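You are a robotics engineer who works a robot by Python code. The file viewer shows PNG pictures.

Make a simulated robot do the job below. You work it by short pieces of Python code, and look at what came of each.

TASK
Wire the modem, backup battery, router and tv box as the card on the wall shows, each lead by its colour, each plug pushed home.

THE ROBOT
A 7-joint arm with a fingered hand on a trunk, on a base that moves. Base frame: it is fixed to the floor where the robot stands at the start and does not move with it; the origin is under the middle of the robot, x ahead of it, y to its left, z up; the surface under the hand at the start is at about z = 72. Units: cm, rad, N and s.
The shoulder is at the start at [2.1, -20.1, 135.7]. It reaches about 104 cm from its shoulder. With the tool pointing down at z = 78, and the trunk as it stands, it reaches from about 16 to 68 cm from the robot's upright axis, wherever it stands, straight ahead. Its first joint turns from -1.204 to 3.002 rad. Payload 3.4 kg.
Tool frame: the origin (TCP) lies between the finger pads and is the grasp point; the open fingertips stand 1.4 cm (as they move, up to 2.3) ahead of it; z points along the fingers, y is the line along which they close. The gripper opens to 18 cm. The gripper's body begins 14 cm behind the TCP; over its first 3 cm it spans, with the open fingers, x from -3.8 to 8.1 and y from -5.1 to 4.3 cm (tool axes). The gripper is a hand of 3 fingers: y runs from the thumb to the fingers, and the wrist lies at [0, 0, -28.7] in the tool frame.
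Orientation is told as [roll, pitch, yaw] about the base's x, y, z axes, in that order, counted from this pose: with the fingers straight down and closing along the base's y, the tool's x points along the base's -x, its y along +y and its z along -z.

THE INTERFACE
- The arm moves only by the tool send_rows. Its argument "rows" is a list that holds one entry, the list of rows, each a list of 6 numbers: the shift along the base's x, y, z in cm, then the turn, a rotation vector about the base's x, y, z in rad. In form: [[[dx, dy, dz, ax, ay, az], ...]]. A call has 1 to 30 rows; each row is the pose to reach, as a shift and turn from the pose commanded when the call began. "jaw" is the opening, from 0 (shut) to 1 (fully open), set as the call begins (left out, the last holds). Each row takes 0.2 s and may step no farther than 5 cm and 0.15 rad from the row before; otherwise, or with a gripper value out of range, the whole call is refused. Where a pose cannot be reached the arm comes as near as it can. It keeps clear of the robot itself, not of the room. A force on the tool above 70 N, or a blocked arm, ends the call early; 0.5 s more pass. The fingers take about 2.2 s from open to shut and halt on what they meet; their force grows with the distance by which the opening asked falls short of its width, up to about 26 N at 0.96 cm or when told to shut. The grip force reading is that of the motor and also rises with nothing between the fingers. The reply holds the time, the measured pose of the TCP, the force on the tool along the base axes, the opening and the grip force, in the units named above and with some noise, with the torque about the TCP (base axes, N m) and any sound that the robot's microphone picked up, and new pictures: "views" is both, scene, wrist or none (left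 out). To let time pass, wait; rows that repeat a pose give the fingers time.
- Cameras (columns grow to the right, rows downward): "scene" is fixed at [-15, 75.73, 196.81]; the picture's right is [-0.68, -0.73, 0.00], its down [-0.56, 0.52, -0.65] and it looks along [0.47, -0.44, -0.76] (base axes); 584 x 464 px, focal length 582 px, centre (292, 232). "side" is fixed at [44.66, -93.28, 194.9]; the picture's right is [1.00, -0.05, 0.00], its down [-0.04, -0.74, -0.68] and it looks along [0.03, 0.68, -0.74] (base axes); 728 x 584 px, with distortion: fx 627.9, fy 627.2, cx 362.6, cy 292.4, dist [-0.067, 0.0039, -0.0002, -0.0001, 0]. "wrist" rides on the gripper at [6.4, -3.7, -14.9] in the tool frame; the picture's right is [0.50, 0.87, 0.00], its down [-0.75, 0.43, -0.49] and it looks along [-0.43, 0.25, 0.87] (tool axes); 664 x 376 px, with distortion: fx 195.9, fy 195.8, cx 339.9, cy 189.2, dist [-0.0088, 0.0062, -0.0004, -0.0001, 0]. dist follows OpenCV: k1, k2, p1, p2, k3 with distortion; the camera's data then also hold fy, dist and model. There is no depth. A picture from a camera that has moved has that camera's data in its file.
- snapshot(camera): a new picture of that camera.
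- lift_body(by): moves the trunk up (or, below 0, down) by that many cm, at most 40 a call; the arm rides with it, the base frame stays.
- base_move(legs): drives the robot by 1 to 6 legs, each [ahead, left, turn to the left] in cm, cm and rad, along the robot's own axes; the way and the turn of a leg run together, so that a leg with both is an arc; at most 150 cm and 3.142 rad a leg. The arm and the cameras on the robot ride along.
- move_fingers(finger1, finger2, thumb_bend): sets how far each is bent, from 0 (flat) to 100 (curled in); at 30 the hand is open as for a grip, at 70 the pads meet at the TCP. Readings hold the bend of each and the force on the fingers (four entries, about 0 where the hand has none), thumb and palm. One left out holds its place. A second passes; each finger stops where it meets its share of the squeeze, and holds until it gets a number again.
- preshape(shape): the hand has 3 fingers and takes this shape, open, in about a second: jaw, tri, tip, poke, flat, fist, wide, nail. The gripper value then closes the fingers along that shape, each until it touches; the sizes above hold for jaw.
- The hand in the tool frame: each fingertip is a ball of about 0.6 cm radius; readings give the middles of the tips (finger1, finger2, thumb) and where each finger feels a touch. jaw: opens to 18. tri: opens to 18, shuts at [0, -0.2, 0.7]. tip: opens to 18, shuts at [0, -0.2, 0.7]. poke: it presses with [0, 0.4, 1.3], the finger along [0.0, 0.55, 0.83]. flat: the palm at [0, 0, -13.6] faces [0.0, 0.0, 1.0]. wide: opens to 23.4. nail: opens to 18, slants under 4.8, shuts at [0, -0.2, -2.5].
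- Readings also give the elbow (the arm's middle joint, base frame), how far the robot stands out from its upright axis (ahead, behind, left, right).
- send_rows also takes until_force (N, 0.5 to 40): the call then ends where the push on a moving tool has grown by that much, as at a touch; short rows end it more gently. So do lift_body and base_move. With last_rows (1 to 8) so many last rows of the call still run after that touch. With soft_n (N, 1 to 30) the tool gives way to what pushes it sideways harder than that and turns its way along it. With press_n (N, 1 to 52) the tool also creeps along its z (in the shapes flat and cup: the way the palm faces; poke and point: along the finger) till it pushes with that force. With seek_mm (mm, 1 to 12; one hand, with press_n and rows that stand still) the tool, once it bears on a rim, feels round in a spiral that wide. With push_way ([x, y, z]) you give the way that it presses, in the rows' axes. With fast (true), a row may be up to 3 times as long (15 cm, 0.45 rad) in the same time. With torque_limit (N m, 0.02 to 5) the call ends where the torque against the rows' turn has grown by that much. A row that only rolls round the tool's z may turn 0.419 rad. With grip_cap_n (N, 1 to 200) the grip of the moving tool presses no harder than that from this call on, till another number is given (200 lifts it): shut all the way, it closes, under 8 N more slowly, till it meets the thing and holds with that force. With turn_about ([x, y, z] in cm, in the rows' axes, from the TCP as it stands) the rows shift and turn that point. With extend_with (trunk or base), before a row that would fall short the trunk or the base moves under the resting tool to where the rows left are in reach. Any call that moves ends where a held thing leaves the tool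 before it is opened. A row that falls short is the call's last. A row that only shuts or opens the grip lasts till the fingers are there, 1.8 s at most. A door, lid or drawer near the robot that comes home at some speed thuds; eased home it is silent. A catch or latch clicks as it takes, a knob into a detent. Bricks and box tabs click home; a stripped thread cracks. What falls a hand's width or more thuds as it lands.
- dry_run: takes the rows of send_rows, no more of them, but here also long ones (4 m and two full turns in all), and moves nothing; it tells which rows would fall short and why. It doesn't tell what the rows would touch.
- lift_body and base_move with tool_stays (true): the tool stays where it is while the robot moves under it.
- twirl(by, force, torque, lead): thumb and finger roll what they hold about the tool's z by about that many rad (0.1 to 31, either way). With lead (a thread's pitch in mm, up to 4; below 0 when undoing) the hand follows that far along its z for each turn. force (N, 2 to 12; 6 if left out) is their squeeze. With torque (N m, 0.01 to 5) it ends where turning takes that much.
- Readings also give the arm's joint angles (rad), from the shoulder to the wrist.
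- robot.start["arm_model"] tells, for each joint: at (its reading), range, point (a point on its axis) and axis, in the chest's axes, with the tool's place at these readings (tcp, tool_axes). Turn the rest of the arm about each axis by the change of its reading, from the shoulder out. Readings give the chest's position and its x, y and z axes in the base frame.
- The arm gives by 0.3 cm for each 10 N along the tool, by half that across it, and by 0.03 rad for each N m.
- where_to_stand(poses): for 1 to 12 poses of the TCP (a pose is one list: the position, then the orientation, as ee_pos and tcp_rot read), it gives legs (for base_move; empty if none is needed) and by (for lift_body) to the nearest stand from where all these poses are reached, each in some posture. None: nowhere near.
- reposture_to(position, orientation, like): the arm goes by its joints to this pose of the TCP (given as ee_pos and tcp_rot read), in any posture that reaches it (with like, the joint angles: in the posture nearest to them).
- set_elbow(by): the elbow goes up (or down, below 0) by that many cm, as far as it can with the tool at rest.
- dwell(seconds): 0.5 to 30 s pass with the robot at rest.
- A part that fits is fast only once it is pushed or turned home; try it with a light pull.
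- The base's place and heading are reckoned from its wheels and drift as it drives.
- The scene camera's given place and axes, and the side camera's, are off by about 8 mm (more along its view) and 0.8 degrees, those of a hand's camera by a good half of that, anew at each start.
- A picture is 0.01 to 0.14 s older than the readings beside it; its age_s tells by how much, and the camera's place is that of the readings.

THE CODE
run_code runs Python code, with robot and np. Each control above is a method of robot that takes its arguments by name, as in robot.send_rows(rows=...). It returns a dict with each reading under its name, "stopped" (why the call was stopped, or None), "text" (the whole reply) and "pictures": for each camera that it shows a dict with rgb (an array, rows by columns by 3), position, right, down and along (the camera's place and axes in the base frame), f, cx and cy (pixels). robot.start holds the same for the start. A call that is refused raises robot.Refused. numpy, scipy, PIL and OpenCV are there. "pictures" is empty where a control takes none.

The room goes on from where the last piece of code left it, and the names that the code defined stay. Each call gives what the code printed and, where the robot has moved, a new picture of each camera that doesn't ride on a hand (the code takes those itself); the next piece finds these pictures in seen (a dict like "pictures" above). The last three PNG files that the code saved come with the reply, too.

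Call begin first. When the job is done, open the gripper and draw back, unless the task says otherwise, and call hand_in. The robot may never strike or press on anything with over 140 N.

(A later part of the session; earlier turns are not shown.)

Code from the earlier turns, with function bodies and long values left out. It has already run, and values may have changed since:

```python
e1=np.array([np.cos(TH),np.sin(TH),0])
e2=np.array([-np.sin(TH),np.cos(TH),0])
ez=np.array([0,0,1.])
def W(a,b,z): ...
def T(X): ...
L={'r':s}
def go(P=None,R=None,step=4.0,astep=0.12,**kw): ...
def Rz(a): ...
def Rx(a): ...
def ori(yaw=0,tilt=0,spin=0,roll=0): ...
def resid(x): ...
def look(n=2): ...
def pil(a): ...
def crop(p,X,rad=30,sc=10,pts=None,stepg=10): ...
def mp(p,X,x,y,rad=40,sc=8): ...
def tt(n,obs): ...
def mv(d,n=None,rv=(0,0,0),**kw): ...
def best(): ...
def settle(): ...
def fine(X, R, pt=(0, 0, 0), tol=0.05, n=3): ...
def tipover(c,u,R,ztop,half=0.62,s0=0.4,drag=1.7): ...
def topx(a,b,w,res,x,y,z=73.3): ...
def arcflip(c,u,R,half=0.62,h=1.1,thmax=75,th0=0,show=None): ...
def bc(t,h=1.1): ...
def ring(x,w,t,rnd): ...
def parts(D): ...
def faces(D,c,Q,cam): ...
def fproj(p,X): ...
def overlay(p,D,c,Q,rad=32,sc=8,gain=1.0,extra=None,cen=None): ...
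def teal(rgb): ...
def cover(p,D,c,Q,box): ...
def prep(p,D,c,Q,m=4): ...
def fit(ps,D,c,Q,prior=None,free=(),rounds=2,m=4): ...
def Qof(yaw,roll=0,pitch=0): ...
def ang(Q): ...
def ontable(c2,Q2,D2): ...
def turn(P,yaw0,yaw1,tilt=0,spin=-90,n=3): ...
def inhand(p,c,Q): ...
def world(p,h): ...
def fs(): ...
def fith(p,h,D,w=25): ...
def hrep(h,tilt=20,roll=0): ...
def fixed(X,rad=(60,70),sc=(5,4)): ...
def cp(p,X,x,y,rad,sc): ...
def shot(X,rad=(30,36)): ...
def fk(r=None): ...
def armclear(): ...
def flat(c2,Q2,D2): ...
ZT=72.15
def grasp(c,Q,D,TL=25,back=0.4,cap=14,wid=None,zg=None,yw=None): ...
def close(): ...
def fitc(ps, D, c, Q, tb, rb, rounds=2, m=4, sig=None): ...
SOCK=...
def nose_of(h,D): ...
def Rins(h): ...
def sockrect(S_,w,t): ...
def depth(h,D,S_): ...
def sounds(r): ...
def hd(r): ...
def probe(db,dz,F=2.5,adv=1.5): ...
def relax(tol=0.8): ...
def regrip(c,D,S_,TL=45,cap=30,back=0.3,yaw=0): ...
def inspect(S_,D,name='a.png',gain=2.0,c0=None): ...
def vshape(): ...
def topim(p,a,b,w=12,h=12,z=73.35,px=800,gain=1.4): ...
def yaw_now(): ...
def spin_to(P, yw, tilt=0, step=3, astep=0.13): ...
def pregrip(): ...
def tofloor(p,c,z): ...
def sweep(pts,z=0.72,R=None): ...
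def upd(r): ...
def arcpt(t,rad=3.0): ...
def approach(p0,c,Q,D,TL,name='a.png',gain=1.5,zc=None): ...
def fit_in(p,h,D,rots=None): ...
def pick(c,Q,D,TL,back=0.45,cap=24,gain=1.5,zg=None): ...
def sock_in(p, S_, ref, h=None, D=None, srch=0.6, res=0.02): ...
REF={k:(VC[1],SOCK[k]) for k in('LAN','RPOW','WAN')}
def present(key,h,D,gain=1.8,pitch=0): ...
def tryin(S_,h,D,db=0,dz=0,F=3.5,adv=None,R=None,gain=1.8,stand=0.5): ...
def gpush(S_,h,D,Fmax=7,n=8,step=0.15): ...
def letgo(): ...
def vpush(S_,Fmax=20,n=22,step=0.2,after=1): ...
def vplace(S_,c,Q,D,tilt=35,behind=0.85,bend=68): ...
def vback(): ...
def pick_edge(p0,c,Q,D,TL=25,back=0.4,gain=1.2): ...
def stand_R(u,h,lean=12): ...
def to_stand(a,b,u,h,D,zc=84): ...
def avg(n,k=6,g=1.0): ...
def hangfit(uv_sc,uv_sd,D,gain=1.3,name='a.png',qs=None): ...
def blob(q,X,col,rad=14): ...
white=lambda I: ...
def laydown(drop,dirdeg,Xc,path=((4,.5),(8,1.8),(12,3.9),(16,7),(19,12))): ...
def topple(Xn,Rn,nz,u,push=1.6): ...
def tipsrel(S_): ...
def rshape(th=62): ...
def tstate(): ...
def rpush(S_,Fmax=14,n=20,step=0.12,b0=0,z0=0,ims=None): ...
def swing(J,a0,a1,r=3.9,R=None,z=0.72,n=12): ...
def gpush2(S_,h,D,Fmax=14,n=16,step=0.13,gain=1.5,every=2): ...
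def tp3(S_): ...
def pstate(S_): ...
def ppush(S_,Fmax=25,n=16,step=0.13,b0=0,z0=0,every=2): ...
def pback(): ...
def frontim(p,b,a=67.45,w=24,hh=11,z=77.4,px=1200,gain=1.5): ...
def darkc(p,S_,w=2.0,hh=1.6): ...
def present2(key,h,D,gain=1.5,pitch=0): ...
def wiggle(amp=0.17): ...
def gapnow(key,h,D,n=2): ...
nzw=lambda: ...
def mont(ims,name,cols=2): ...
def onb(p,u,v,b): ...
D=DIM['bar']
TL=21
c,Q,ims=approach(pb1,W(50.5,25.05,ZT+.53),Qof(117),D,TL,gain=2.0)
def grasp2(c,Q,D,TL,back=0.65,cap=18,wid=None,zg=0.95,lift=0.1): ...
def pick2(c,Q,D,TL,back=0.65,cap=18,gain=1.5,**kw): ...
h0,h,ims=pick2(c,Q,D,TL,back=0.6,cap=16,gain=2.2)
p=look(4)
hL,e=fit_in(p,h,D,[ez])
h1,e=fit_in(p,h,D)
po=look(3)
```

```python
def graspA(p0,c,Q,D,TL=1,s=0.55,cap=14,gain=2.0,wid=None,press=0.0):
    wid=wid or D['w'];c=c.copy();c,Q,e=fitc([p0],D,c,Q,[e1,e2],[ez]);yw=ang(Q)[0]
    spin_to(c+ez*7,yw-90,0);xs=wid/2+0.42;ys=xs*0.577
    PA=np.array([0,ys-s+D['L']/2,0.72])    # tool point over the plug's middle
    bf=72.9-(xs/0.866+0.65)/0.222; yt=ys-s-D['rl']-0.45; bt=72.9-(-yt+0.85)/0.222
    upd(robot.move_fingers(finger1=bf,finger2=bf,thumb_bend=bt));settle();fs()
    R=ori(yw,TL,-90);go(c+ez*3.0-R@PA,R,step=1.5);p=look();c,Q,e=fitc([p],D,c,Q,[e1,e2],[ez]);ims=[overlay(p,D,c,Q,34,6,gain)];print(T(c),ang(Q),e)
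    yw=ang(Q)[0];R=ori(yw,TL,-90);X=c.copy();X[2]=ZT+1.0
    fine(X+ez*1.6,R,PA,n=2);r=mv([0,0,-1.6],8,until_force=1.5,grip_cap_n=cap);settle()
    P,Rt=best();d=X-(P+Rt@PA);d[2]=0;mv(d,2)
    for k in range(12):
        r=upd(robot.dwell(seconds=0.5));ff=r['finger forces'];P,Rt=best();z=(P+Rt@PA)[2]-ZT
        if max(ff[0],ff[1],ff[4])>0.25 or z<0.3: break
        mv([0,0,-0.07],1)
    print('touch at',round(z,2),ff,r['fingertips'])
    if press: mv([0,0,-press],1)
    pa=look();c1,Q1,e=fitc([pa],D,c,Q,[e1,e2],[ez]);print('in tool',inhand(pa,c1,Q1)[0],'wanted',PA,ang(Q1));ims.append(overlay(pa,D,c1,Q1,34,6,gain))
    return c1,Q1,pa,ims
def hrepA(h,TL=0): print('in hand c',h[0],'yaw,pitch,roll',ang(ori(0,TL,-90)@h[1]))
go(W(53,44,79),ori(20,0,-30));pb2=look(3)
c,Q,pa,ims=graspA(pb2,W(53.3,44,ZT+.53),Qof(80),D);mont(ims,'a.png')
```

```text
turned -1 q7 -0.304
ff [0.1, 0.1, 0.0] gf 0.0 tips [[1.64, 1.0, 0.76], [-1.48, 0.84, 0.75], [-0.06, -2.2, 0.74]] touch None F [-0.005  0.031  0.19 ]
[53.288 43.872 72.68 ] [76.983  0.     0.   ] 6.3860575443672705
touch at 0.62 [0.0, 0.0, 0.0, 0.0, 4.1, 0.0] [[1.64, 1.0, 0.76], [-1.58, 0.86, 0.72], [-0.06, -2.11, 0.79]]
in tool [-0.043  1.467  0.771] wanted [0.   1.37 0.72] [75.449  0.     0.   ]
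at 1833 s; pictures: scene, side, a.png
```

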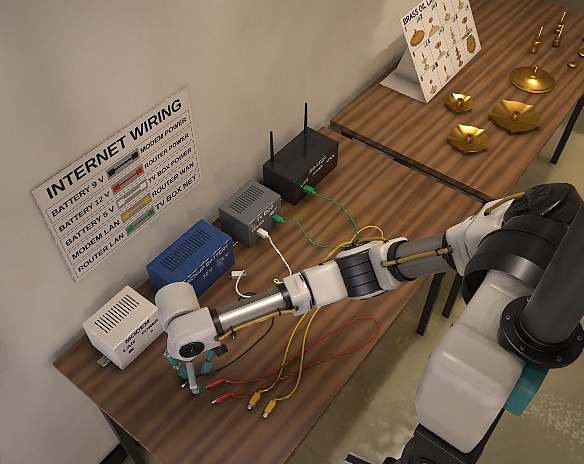

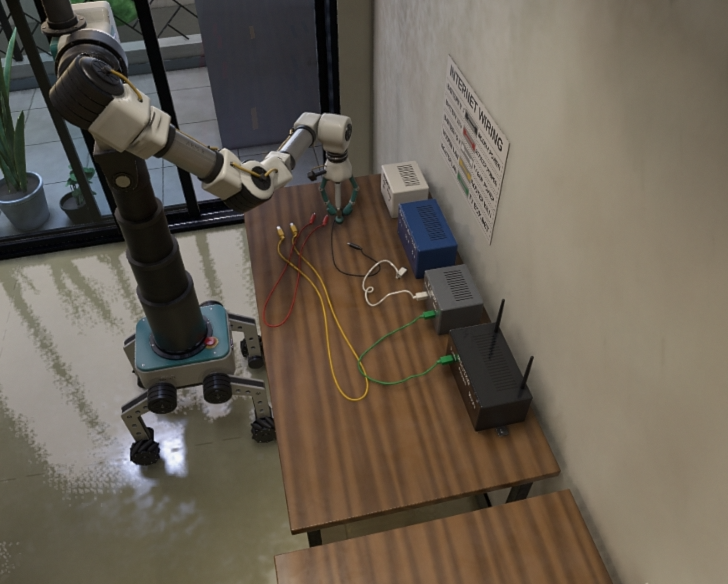

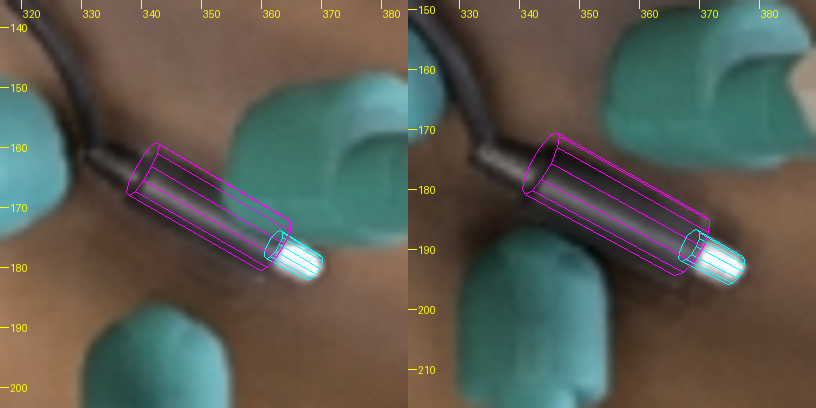

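```python
mv([0,0,0.08],1);settle();fs()
upd(robot.move_fingers(finger1=71,finger2=71,thumb_bend=69));pb=look();fs();print(L['r']['bend'])
c2,Q2,e=fitc([pb],D,c,Q,[e1,e2],[ez]);h0=inhand(pb,c2,Q2);hrepA(h0);ims=[overlay(pb,D,c2,Q2,34,6,2)]
mv([0,0,1.0],4);h=h0
for k in range(3):
    p=look();fs();h,e=fit_in(p,h,D);hrepA(h);ims.append(overlay(p,D,*world(p,h),34,6,2))
    if k<2: upd(robot.dwell(seconds=8))
mont(ims,'a.png',4)
```

```text
ff [0.1, 0.0, 0.0] gf 0.1 tips [[1.64, 1.0, 0.76], [-1.52, 0.86, 0.74], [0.02, -2.31, 0.67]] touch [None, None, [0.11, -2.38, 1.36]] F [ 0.052 -0.05   0.64 ]
ff [7.7, 7.6, 0.0] gf 9.5 tips [[1.0, 0.53, 0.89], [-0.9, 0.52, 0.79], [0.01, -1.88, 0.87]] touch [[0.64, 0.45, 0.88], [-0.48, 0.52, 0.9], [0.02, -2.16, 1.6]] F [-0.22  -1.981  4.82 ]
[68.0, 68.0, 66.0]
in hand c [-0.042  1.324  0.944] yaw,pitch,roll [-2.337  0.852  0.188]
ff [7.6, 7.2, 0.0] gf 7.1 tips [[0.94, 0.63, 0.83], [-0.9, 0.52, 0.79], [0.03, -1.75, 0.88]] touch [[0.65, 0.56, 1.02], [-0.56, 0.49, 0.92], None] F [ 0.441  0.025 -0.35 ]
in hand c [-0.033  1.394  0.925] yaw,pitch,roll [-2.917  2.144  0.173]
ff [7.6, 7.2, 0.0] gf 7.3 tips [[0.94, 0.63, 0.83], [-0.9, 0.52, 0.79], [0.03, -1.75, 0.88]] touch [[0.56, 0.59, 0.92], [-0.53, 0.5, 0.84], None] F [-0.293 -0.345 -0.13 ]
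in hand c [-0.033  1.394  0.925] yaw,pitch,roll [-2.917  2.144  0.173]
ff [7.6, 7.3, 0.0] gf 7.2 tips [[0.94, 0.63, 0.83], [-0.9, 0.52, 0.79], [0.03, -1.75, 0.88]] touch [[0.58, 0.59, 0.93], [-0.47, 0.55, 0.88], None] F [-0.118  0.02  -0.23 ]
in hand c [-0.033  1.394  0.925] yaw,pitch,roll [-2.917  2.144  0.173]
at 1857 s; pictures: scene, side, a.png
```

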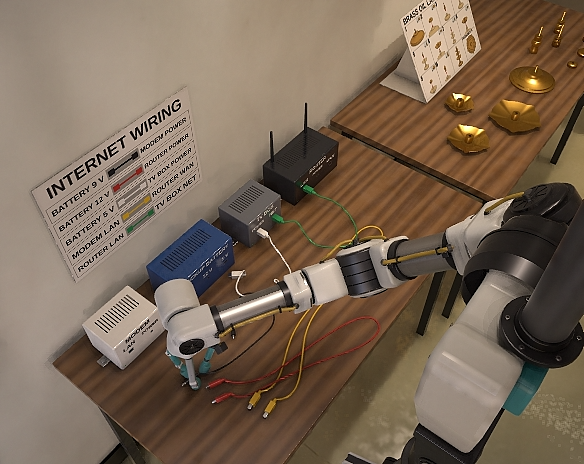

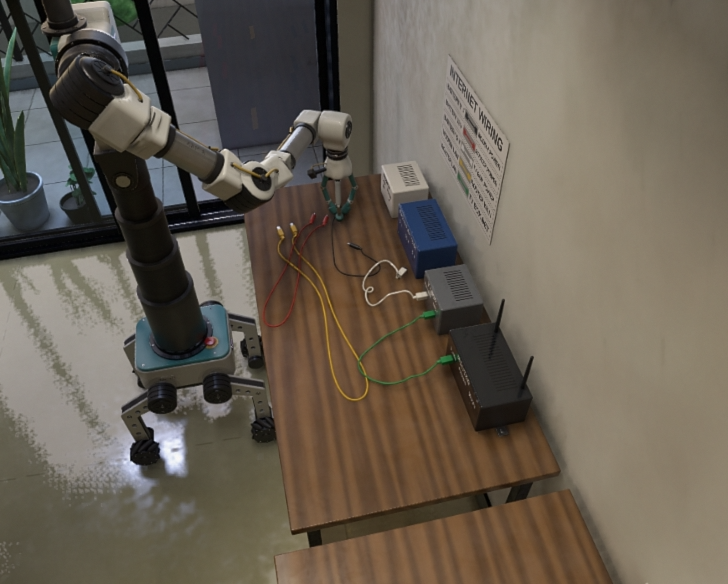

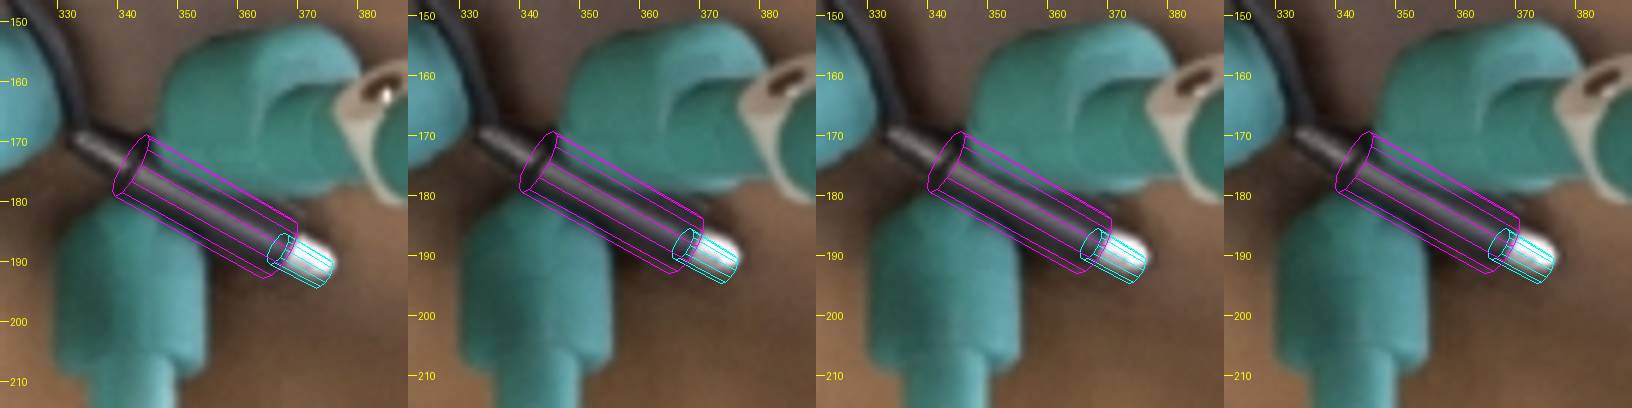

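```python
upd(robot.move_fingers(thumb_bend=67.5));p=look();fs();ims=[overlay(p,D,*world(p,h),34,6,2)]
mv([0,0,3],3);go(W(56,44,77.5),ori(40,2,-90),step=1.5,astep=.1);go(W(59.5,41.2,77.3),ori(0,2,-90),step=1.5,astep=.1);p=look(3);fs();armclear();print(L['r']['joint angles'],L['r']['trunk travel left (down, up)'])
for yw in (-3,0,3):
    hh,e=fit_in(p,(h[0],ori(0,0,-90).T@Qof(yw,0,1)),D,[ez]);print(round(e,2),end=' ');hrepA(hh)
h1,e=fit_in(p,hh,D);hrepA(h1)
ims+=[overlay(p,D,*world(p,hh),34,6,1.5),overlay(p,D,*world(p,h1),34,6,1.5),crop(dict(p,rgb=p['rgb']*1.5),world(p,h)[0],34,6)]
mont(ims,'a.png',4)
```

```text
ff [7.2, 7.2, 0.0] gf 6.9 tips [[0.94, 0.63, 0.83], [-0.83, 0.55, 0.8], [-0.03, -1.62, 0.87]] touch [[0.61, 0.65, 0.89], [-0.42, 0.52, 1.06], None] F [-0.138 -0.037 -0.43 ]
ff [7.4, 7.1, 0.1] gf 6.8 tips [[0.94, 0.63, 0.83], [-0.83, 0.55, 0.8], [-0.03, -1.62, 0.87]] touch [[0.54, 0.55, 0.96], [-0.48, 0.61, 0.99], None] F [0.188 0.384 0.13 ]
arm clear: table 28.1 wall 19.3 elbow [ 27.611  22.485 109.073]
[0.737, -0.133, -0.89, 0.97, 0.449, -1.541, 0.784] [-46.4, 7.8]
5.49 in hand c [0.037 1.406 0.949] yaw,pitch,roll [0.633 0.996 0.126]
5.5 in hand c [0.038 1.404 0.95 ] yaw,pitch,roll [0.701 0.999 0.024]
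5.49 in hand c [0.036 1.407 0.948] yaw,pitch,roll [ 0.666  1.007 -0.081]
in hand c [0.036 1.407 0.948] yaw,pitch,roll [ 0.666  1.007 -0.081]
at 1865 s; pictures: scene, side, a.png
```

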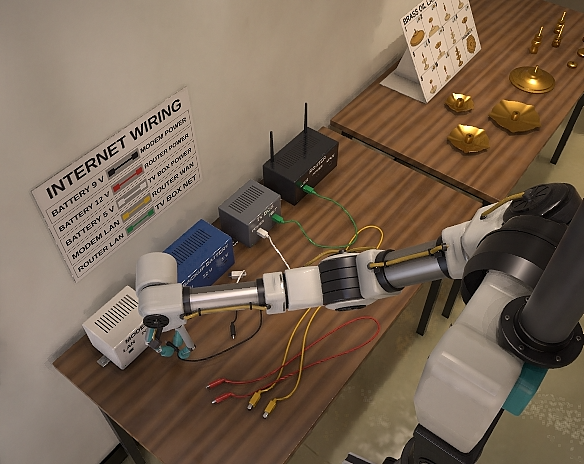

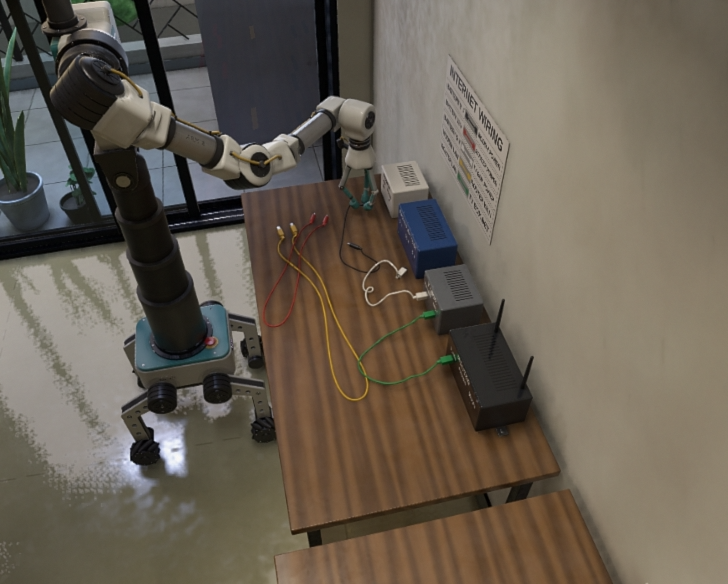

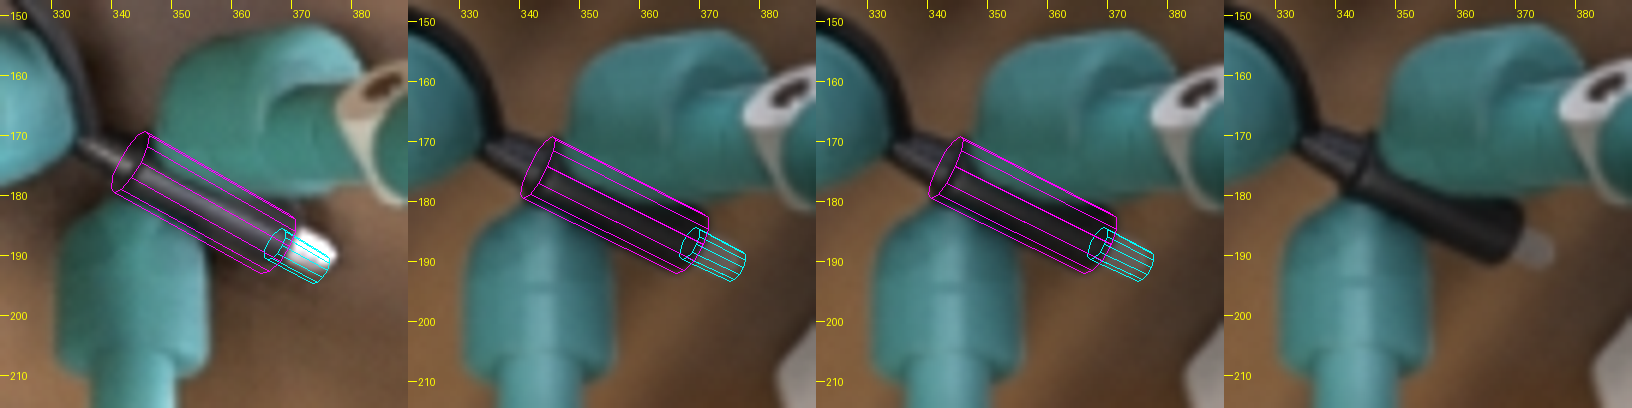

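```python
h=hh;key='MPOW';S_=SOCK[key]
def circ(S_,r): return np.array([S_+r*(e2*np.cos(t)+ez*np.sin(t)) for t in np.linspace(0,2*np.pi,13)[:-1]])
R=Qof(0,0,-2.5)@h[1].T;nz=nose_of(h,D);print('tilt',np.degrees(np.arcsin(T(R[:,2])[0])))
go(S_-e1*2.5-R@nz,R,step=1.5,astep=.1);print(fine(S_-e1*1.0,R,nz,n=2));armclear();p=look(4);fs()
S2,sc_=sock_in(p,S_,REF[key],h,D);print(T(S2-S_),sc_,T(darkc(p,S_,1.6,1.6)-S_))
qs,qd=avg('scene',8),avg('side',8);c,Q=world(p,h)
mont([overlay(p,D,c,Q,30,8,1.3,[circ(S2,.3)],S_-e1*2),overlay(qs,D,c,Q,16,15,1.3,[circ(S2,.3)],S_-e1*2),overlay(qd,D,c,Q,16,15,1.6,[circ(S2,.3)],S_-e1*2)]+[crop(dict(q,rgb=q['rgb']*g),S_-e1*2,r_,240//r_) for q,g,r_ in((p,1.3,30),(qs,1.3,16),(qd,1.6,16))],'a.png',3)
```

```text
tilt 3.506814591127749
[ 0.028  0.141 -0.051]
arm clear: table 28.5 wall 16.9 elbow [ 29.331  24.471 111.549]
ff [7.3, 7.1, 0.0] gf 7.0 tips [[0.94, 0.63, 0.83], [-0.83, 0.55, 0.8], [-0.03, -1.62, 0.87]] touch [[0.6, 0.7, 0.98], [-0.51, 0.56, 0.91], None] F [-0.101 -0.348 -0.05 ]
[-0.    0.1   0.18] 0.87521017 [-0.     0.082  0.162]
at 1870 s; pictures: scene, side, a.png
```

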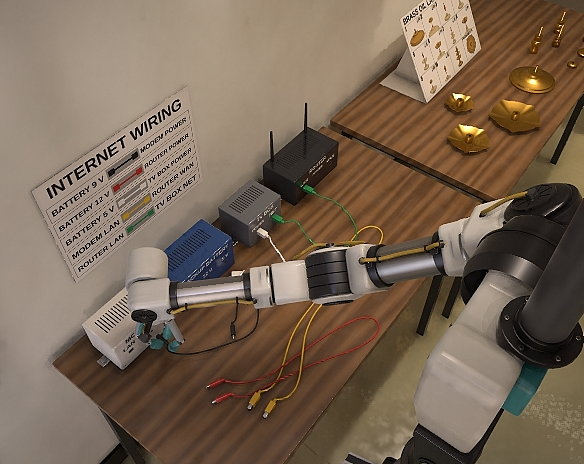

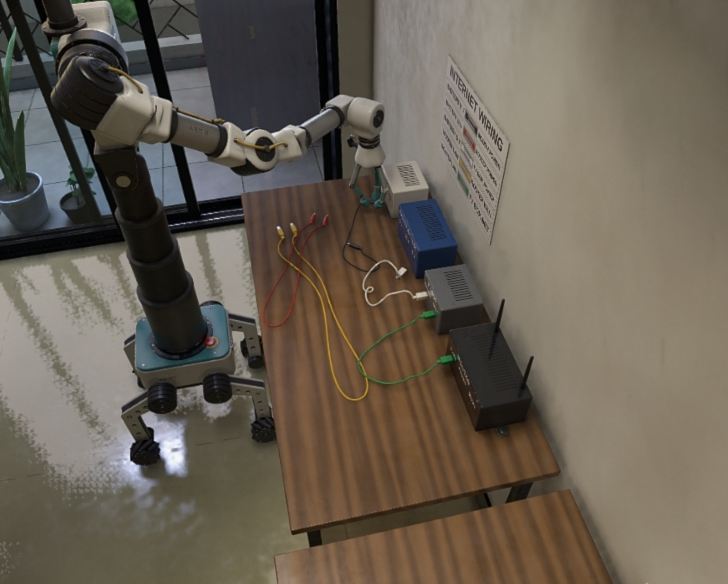

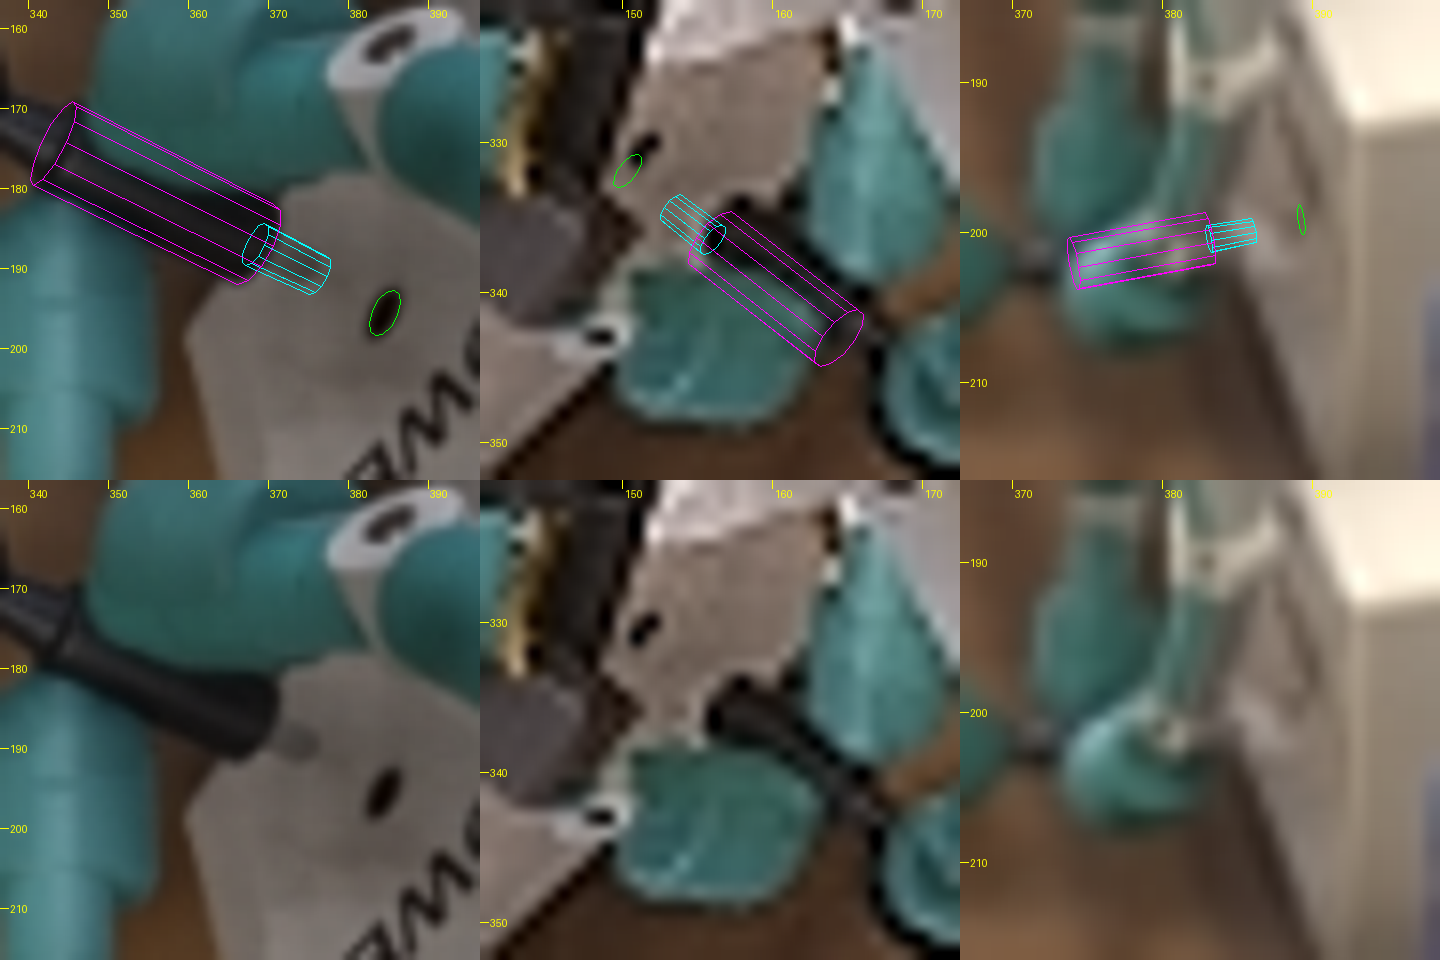

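```python
def tryA(S_,h,D,R,db=0,dz=0,F=2.5,stand=0.5,gain=1.3):
    d,im=tryin(S_,h,D,db=db,dz=dz,F=F,R=R,stand=stand,gain=gain);p=look(3);fs()
    qs=avg('scene',6)
    return [overlay(p,D,*world(p,h),24,9,gain,[circ(S_,.3)],S_-e1*1.5),crop(dict(p,rgb=p['rgb']*gain),S_-e1*1.5,24,9),crop(dict(qs,rgb=qs['rgb']*1.3),S_-e1*1.5,14,15)]
S2=S_+e2*0.08+ez*0.08
ims=tryA(S2,h,D,R,0,0.1);mont(ims,'a.png',3)
```

```text
(0, 0.1) stopped nose [ 0.259 -0.115  0.093] F [-1.632  0.597  0.25 ] [8.4, 7.2]
ff [8.4, 7.1, 0.1] gf 7.7 tips [[1.04, 0.48, 0.85], [-0.8, 0.53, 0.88], [-0.03, -1.62, 0.87]] touch [[0.67, 0.54, 0.85], [-0.53, 0.64, 0.95], None] F [-1.555  0.106  0.37 ]
at 1878 s; pictures: scene, side, a.png
```

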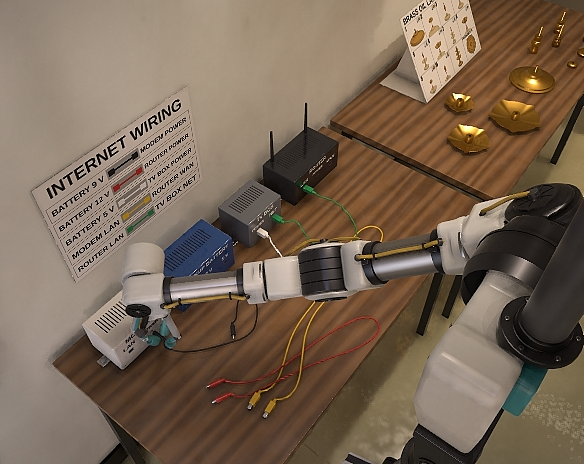

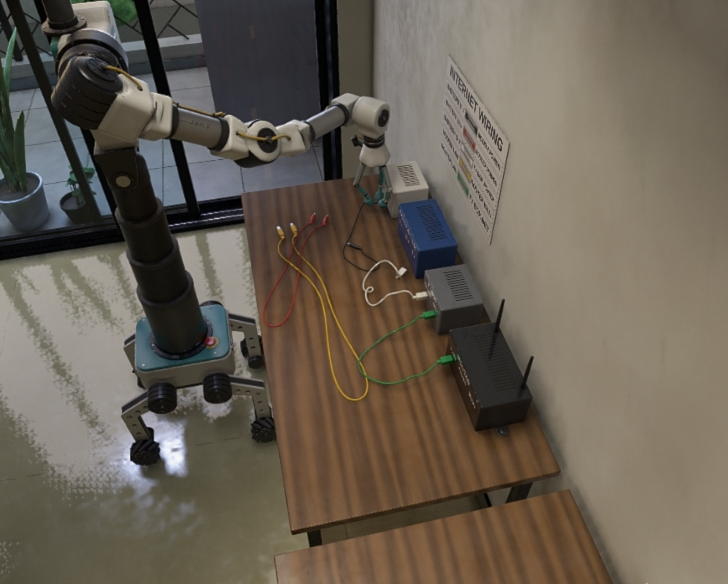

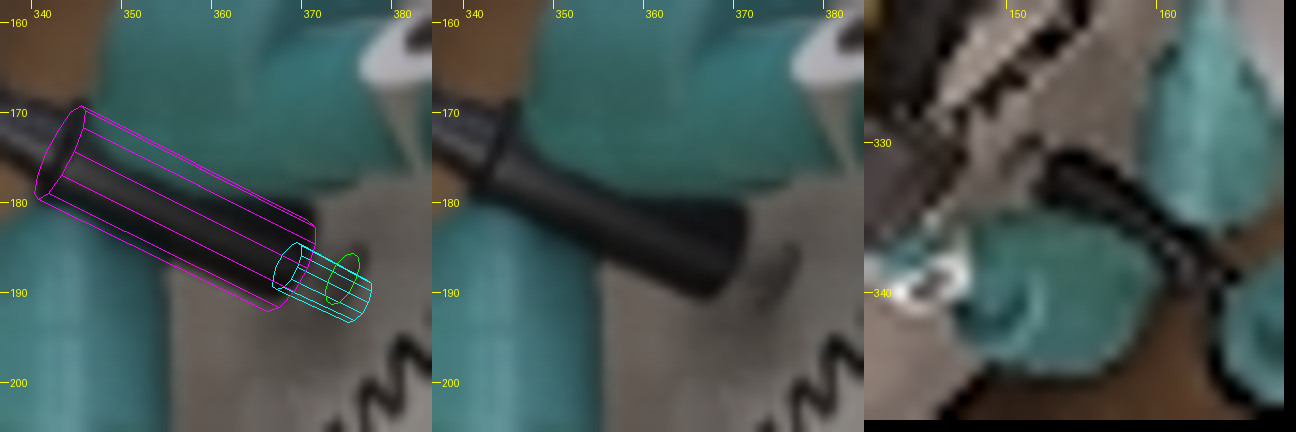

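```python
def gpush3(S_,h,D,Fmax=14,n=16,step=0.1,gain=1.3,every=2):
    F=np.zeros(3);L['heard']=None;ims=[]
    for k in range(n):
        corr=np.clip(F[1:]*0.04,-.06,.06)*(np.abs(F[1:])>0.5)
        r=mv(e1*step+e2*corr[0]+ez*corr[1],1)
        kn=lambda r:any(t is not None and t[2]<-0.8 for t in (r.get('touch') or []))
        if not kn(r): r=upd(robot.dwell(seconds=0.5))
        if kn(r):
            print('KNUCKLE',r['touch'],r['finger forces']);mv(-e1*0.5,1);settle();fs();break
        F=T(r['mean force'])
        print('nose',np.round(depth(h,D,S_),2),'F',np.round(F,1),'ff',r['finger forces'][:2],r['finger forces'][4],r['bend'],L['heard'])
        end=-F[0]>Fmax or L['heard'] or r['gripper_force']<3
        if k%every==every-1 or end:
            p=look(1);ims.append(overlay(p,D,*world(p,h),30,6,gain,[circ(S_,.3)],S_-e1*2))
        if end: break
    return ims
mv(e2*0.1,1)
ims=gpush3(S2,h,D,Fmax=7,n=8);mont(ims,'a.png',4)
```

```text
nose [ 0.21 -0.02  0.18] F [-0.4  0.1  0.4] ff [8.0, 7.6] 0.1 [68.0, 68.0, 66.0] None
nose [ 0.25 -0.01  0.23] F [-1.6 -0.3  0. ] ff [7.5, 7.5] 0.1 [68.0, 68.0, 66.0] None
nose [ 0.33 -0.1   0.15] F [-3.7  0.1  0.6] ff [7.4, 7.5] 0.4 [68.0, 68.0, 66.0] None
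nose [ 0.36 -0.16  0.12] F [-4.4 -0.4  0.4] ff [7.6, 7.6] 0.4 [68.0, 68.0, 66.0] None
nose [ 0.47 -0.18  0.2 ] F [-4.7  0.3  0.6] ff [7.4, 7.3] 0.4 [68.0, 68.0, 66.0] None
nose [0.64 0.   0.23] F [-5.9  0.2 -0.3] ff [7.1, 7.4] 0.8 [68.0, 68.0, 66.0] None
nose [ 0.66 -0.12  0.23] F [-6.4  0.   0.7] ff [7.3, 7.6] 0.8 [68.0, 68.0, 66.0] None
nose [0.58 0.03 0.11] F [-8.8  0.6  0.8] ff [7.3, 8.3] 3.1 [68.0, 68.0, 66.0] None
at 1891 s; pictures: scene, side, a.png
```

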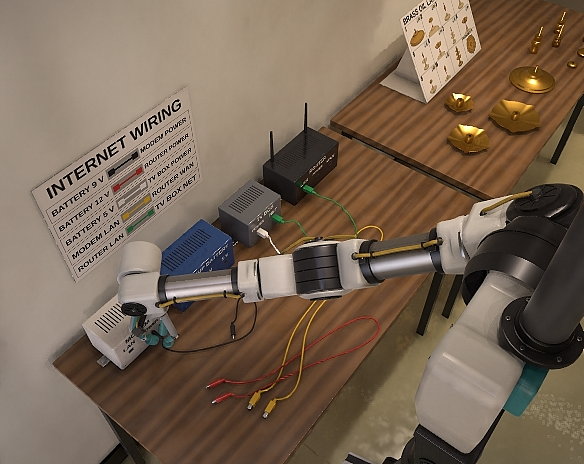

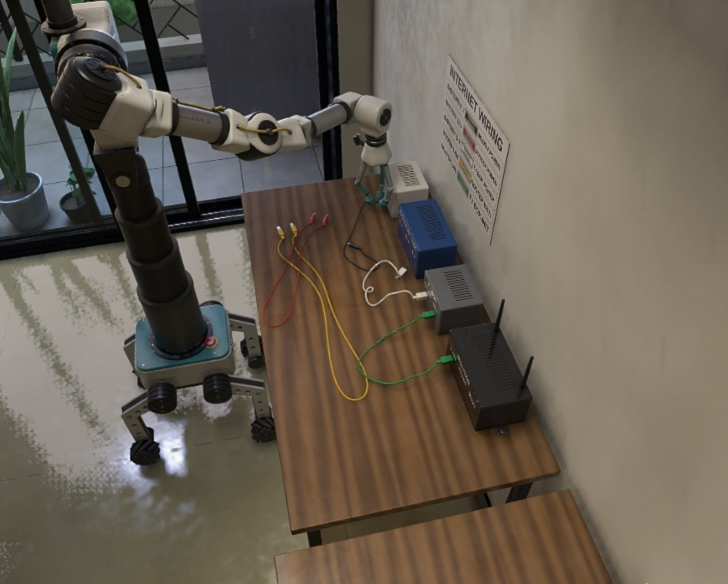

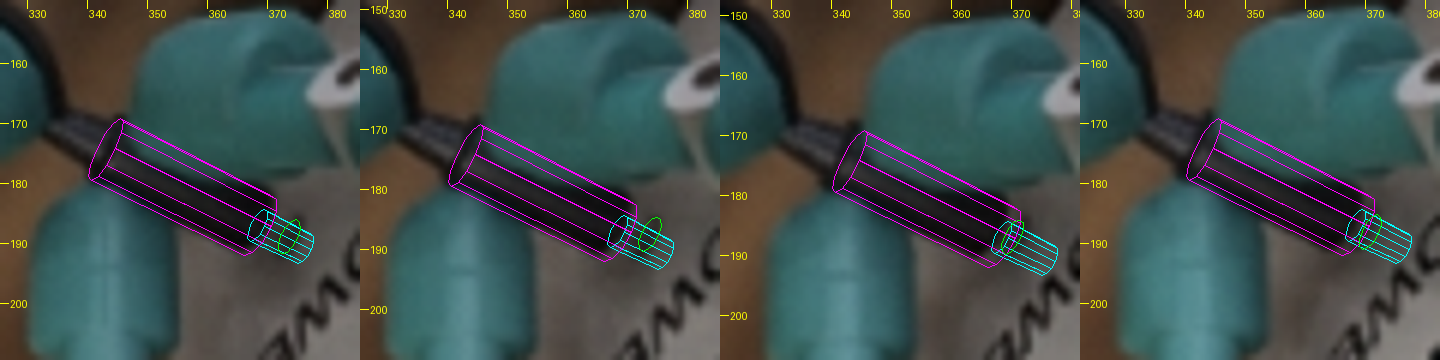

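```python
ims=gpush3(S2,h,D,Fmax=16,n=10);fs();p=look(2);mont(ims+[crop(dict(p,rgb=p['rgb']*1.3),S_-e1*2,30,6)],'a.png',4)
```

```text
nose [0.58 0.02 0.11] F [-8.7 -0.5  0.8] ff [7.2, 8.4] 3.1 [68.0, 68.0, 66.0] None
nose [0.87 0.06 0.14] F [-10.9  -0.    0.6] ff [7.0, 8.6] 3.6 [68.0, 68.0, 66.0] None
** EXTRA {'heard': 'snap'}
nose [1.02 0.04 0.12] F [-8.  -0.1  0.8] ff [7.5, 8.3] 3.0 [68.0, 68.0, 67.0] snap
ff [7.7, 8.2, 0.1] gf 10.0 tips [[0.97, 0.5, 0.79], [-0.89, 0.43, 0.8], [0.03, -1.66, 0.78]] touch [[0.59, 0.38, 0.81], [-0.52, 0.4, 0.82], [0.04, -1.12, 0.76]] F [-7.84  -0.148  0.41 ]
at 1897 s; pictures: scene, side, a.png
```

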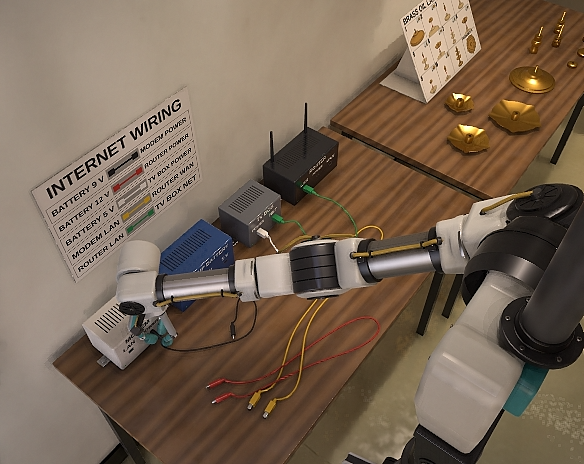

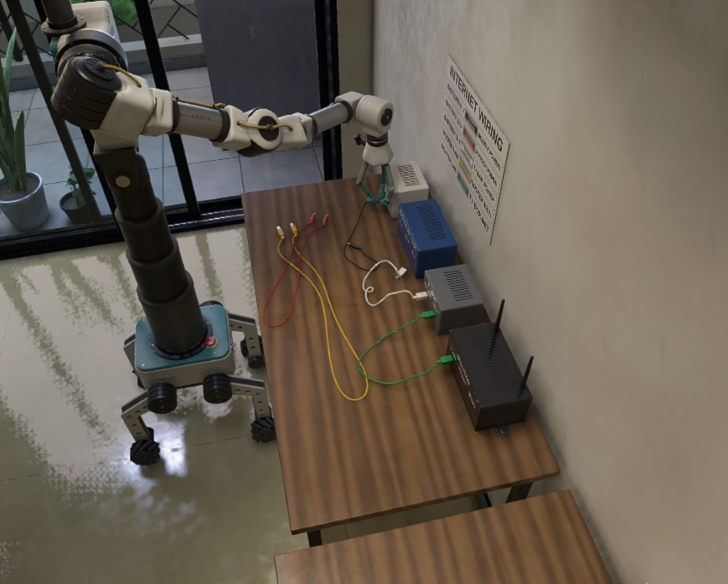

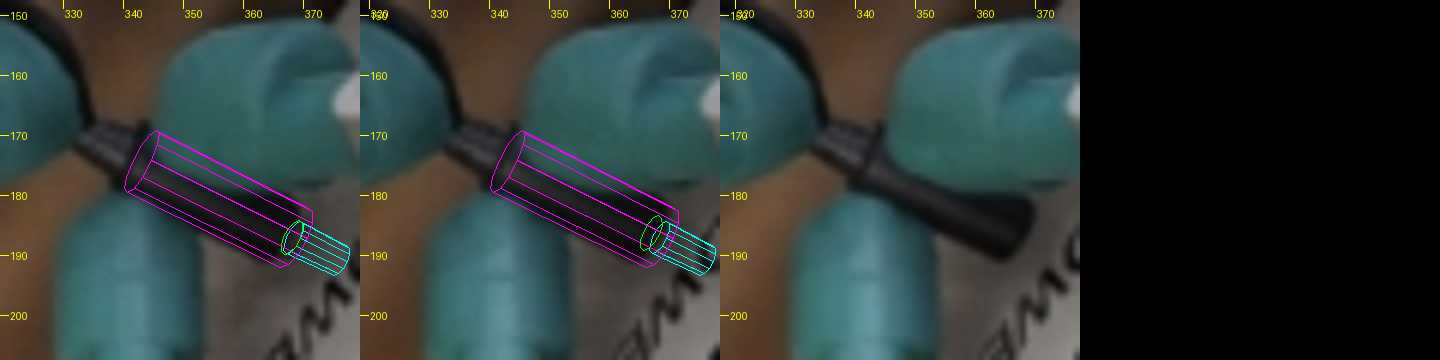

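```python
def letgoA():
    relax(0.9);b=L['r']['bend'];upd(robot.move_fingers(thumb_bend=b[2]-3,finger1=b[0]-2,finger2=b[1]-2));settle();fs()
    mv(ez*1.2-e1*0.1,3);mv(ez*1.8-e1*0.8,3);mv(W(-3,0,2),3)
def inspect2(S_,D,name='a.png',gain=1.5):
    upd(robot.preshape(shape='jaw')) if False else None
    upd(robot.move_fingers(finger1=54,finger2=54,thumb_bend=54))
    go(S_+W(-6.5,0,5),ori(0,15,-30));p1=look(3)
    go(S_+W(-4.2,-2,6.5),ori(50,10,-30));p2=look(3)
    c,Q,e=fitc([p1,p2],D,S_-e1*(D['L']/2+.1),Qof(0),[e1,e2],[]);print(T(c-S_),e,'gap %.2f'%(-T(c+Q[:,0]*D['L']/2-S_)[0]))
    mont([overlay(q,D,c,Q,26,8,gain,[circ(S_,.3)]) for q in (p1,p2)]+[crop(dict(q,rgb=q['rgb']*gain),c,26,8) for q in (p1,p2)],name,4)
    return c,Q,p1,p2
letgoA();inspect2(S_,D);
```

```text
relaxed [-0.689 -0.226 -0.16 ]
ff [0.0, 0.0, 0.0] gf 0.0 tips [[1.64, 0.9, 0.78], [-1.58, 0.79, 0.84], [0.02, -1.97, 0.68]] touch None F [-0.111  0.121 -0.24 ]
[-1.209  0.034  0.   ] 12.04757121430862 gap -0.17
at 1916 s; pictures: scene, side, a.png
```

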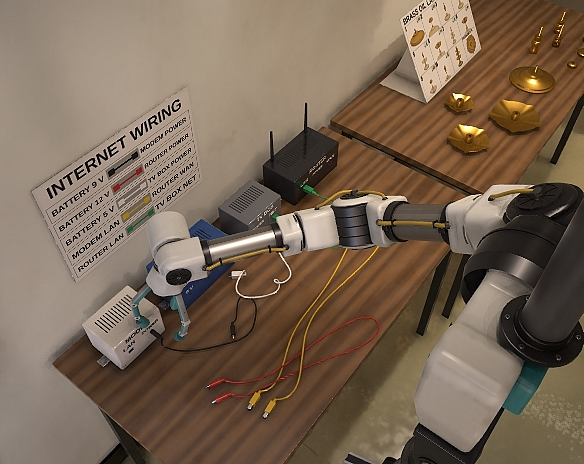

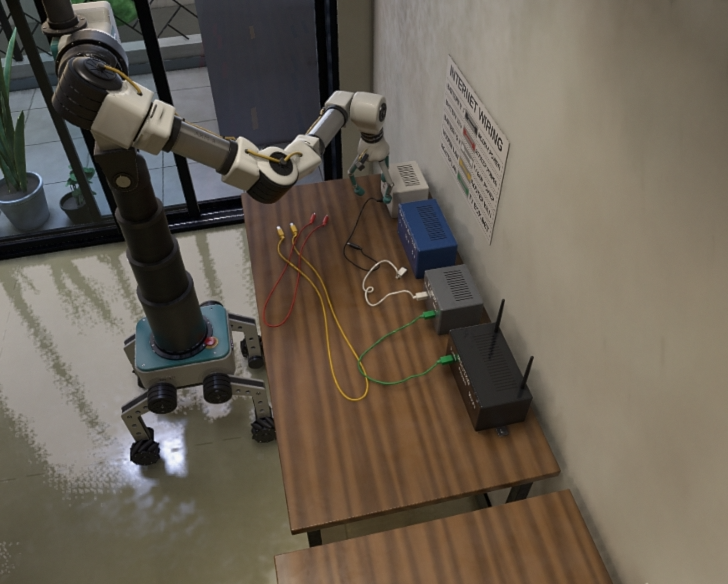

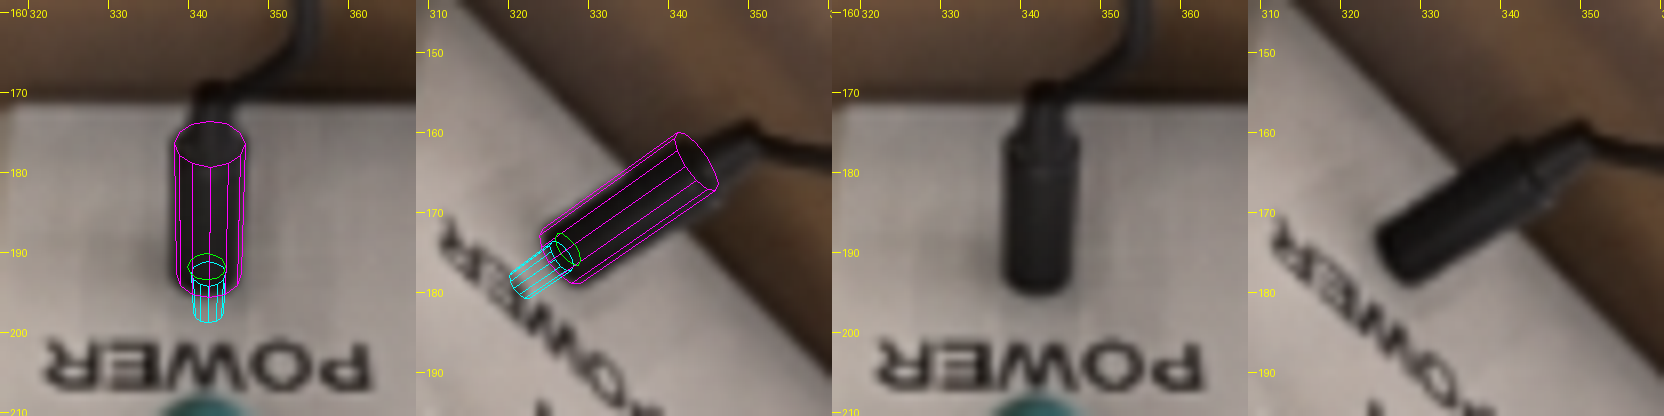

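```python
go(W(56,34,85),ori(40,5,-30));upd(robot.preshape(shape='jaw'));upd(robot.move_fingers(finger1=42,finger2=42,thumb_bend=42));go(W(55,26,80),ori(40,0,-30));pb1=look(4)
topim(pb1,56,24,26,22,ZT+.5,1100,1.8).save('a.png')
```

```text
at 1922 s; pictures: scene, side, a.png
```

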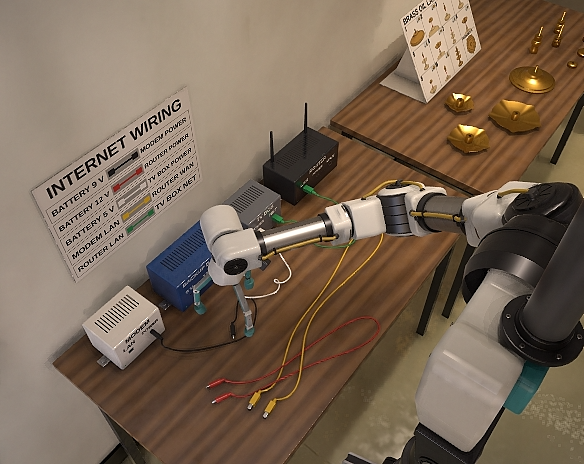

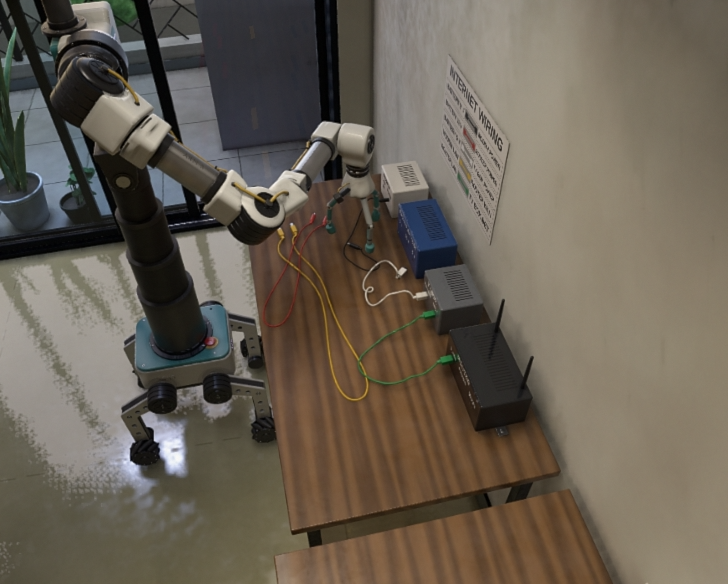

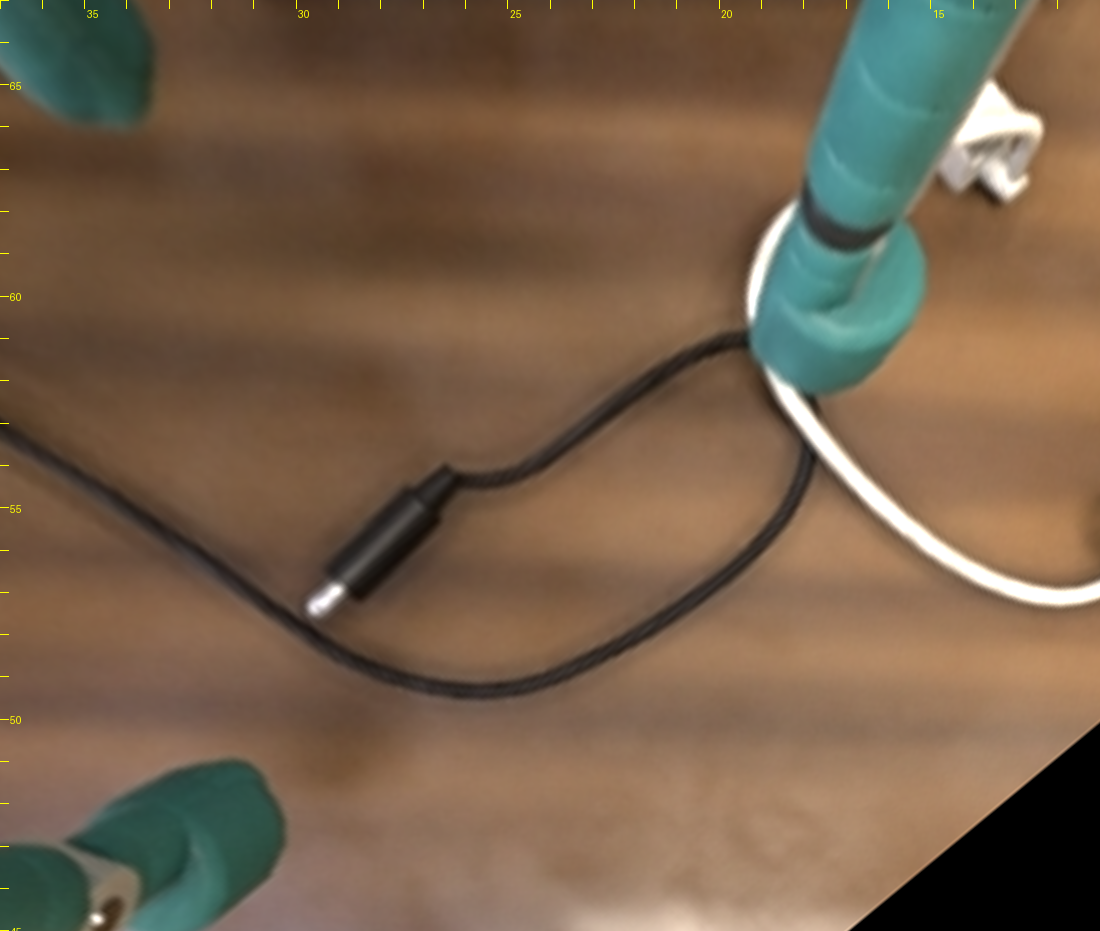

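```python
c,Q,pa,ims=graspA(pb1,W(54.15,27.95,ZT+.53),Qof(137),D,TL=0,s=0.55)
def closeA(c,Q,D,up=0.06,gain=2,bf=71):
    if max(L['r']['finger forces'][i] for i in (0,1,4))>1: mv([0,0,up],1);settle();fs()
    upd(robot.move_fingers(finger1=bf,finger2=bf));pb=look();fs();print(L['r']['bend'])
    c2,Q2,e=fitc([pb],D,c,Q,[e1,e2],[ez]);h0=inhand(pb,c2,Q2);hrepA(h0);ims=[overlay(pb,D,c2,Q2,34,6,gain)]
    mv([0,0,1.0],4);p=look();fs();h,e=fit_in(p,h0,D,[ez]);hrepA(h);ims.append(overlay(p,D,*world(p,h),34,6,gain))
    return h0,h,ims
h0,h,im2=closeA(c,Q,D)
mont(ims+im2,'a.png',4)
```

```text
turned 35 q7 -1.283
ff [0.0, 0.1, 0.0] gf 0.0 tips [[1.64, 0.83, 0.78], [-1.6, 0.86, 0.81], [-0.01, -2.2, 0.73]] touch None F [-0.026  0.025  0.18 ]
[54.153 27.98  72.68 ] [136.305   0.      0.   ] 7.198961991433867
touch at 0.58 [0.0, 0.1, 0.1, 0.0, 1.1, 0.0] [[1.54, 0.91, 0.66], [-1.47, 0.98, 0.76], [-0.01, -2.2, 0.73]]
in tool [0.118 1.37  0.744] wanted [0.   1.37 0.72] [135.92   0.     0.  ]
ff [7.5, 8.2, 0.0] gf 8.0 tips [[0.9, 0.44, 0.78], [-1.0, 0.58, 0.83], [0.02, -2.23, 0.88]] touch [[0.46, 0.44, 0.89], [-0.67, 0.54, 0.89], None] F [1.352 0.071 2.73 ]
[68.0, 68.0, 63.0]
in hand c [0.024 1.224 0.912] yaw,pitch,roll [-1.571 -0.041 -0.029]
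ff [6.8, 6.9, 0.0] gf 6.5 tips [[0.87, 0.48, 0.85], [-0.98, 0.79, 0.82], [0.02, -2.23, 0.88]] touch [[0.59, 0.52, 0.9], [-0.59, 0.68, 0.9], None] F [-0.312 -0.22   0.03 ]
in hand c [0.009 1.31  0.878] yaw,pitch,roll [-0.776 -0.04  -0.029]
at 1948 s; pictures: scene, side, a.png
```

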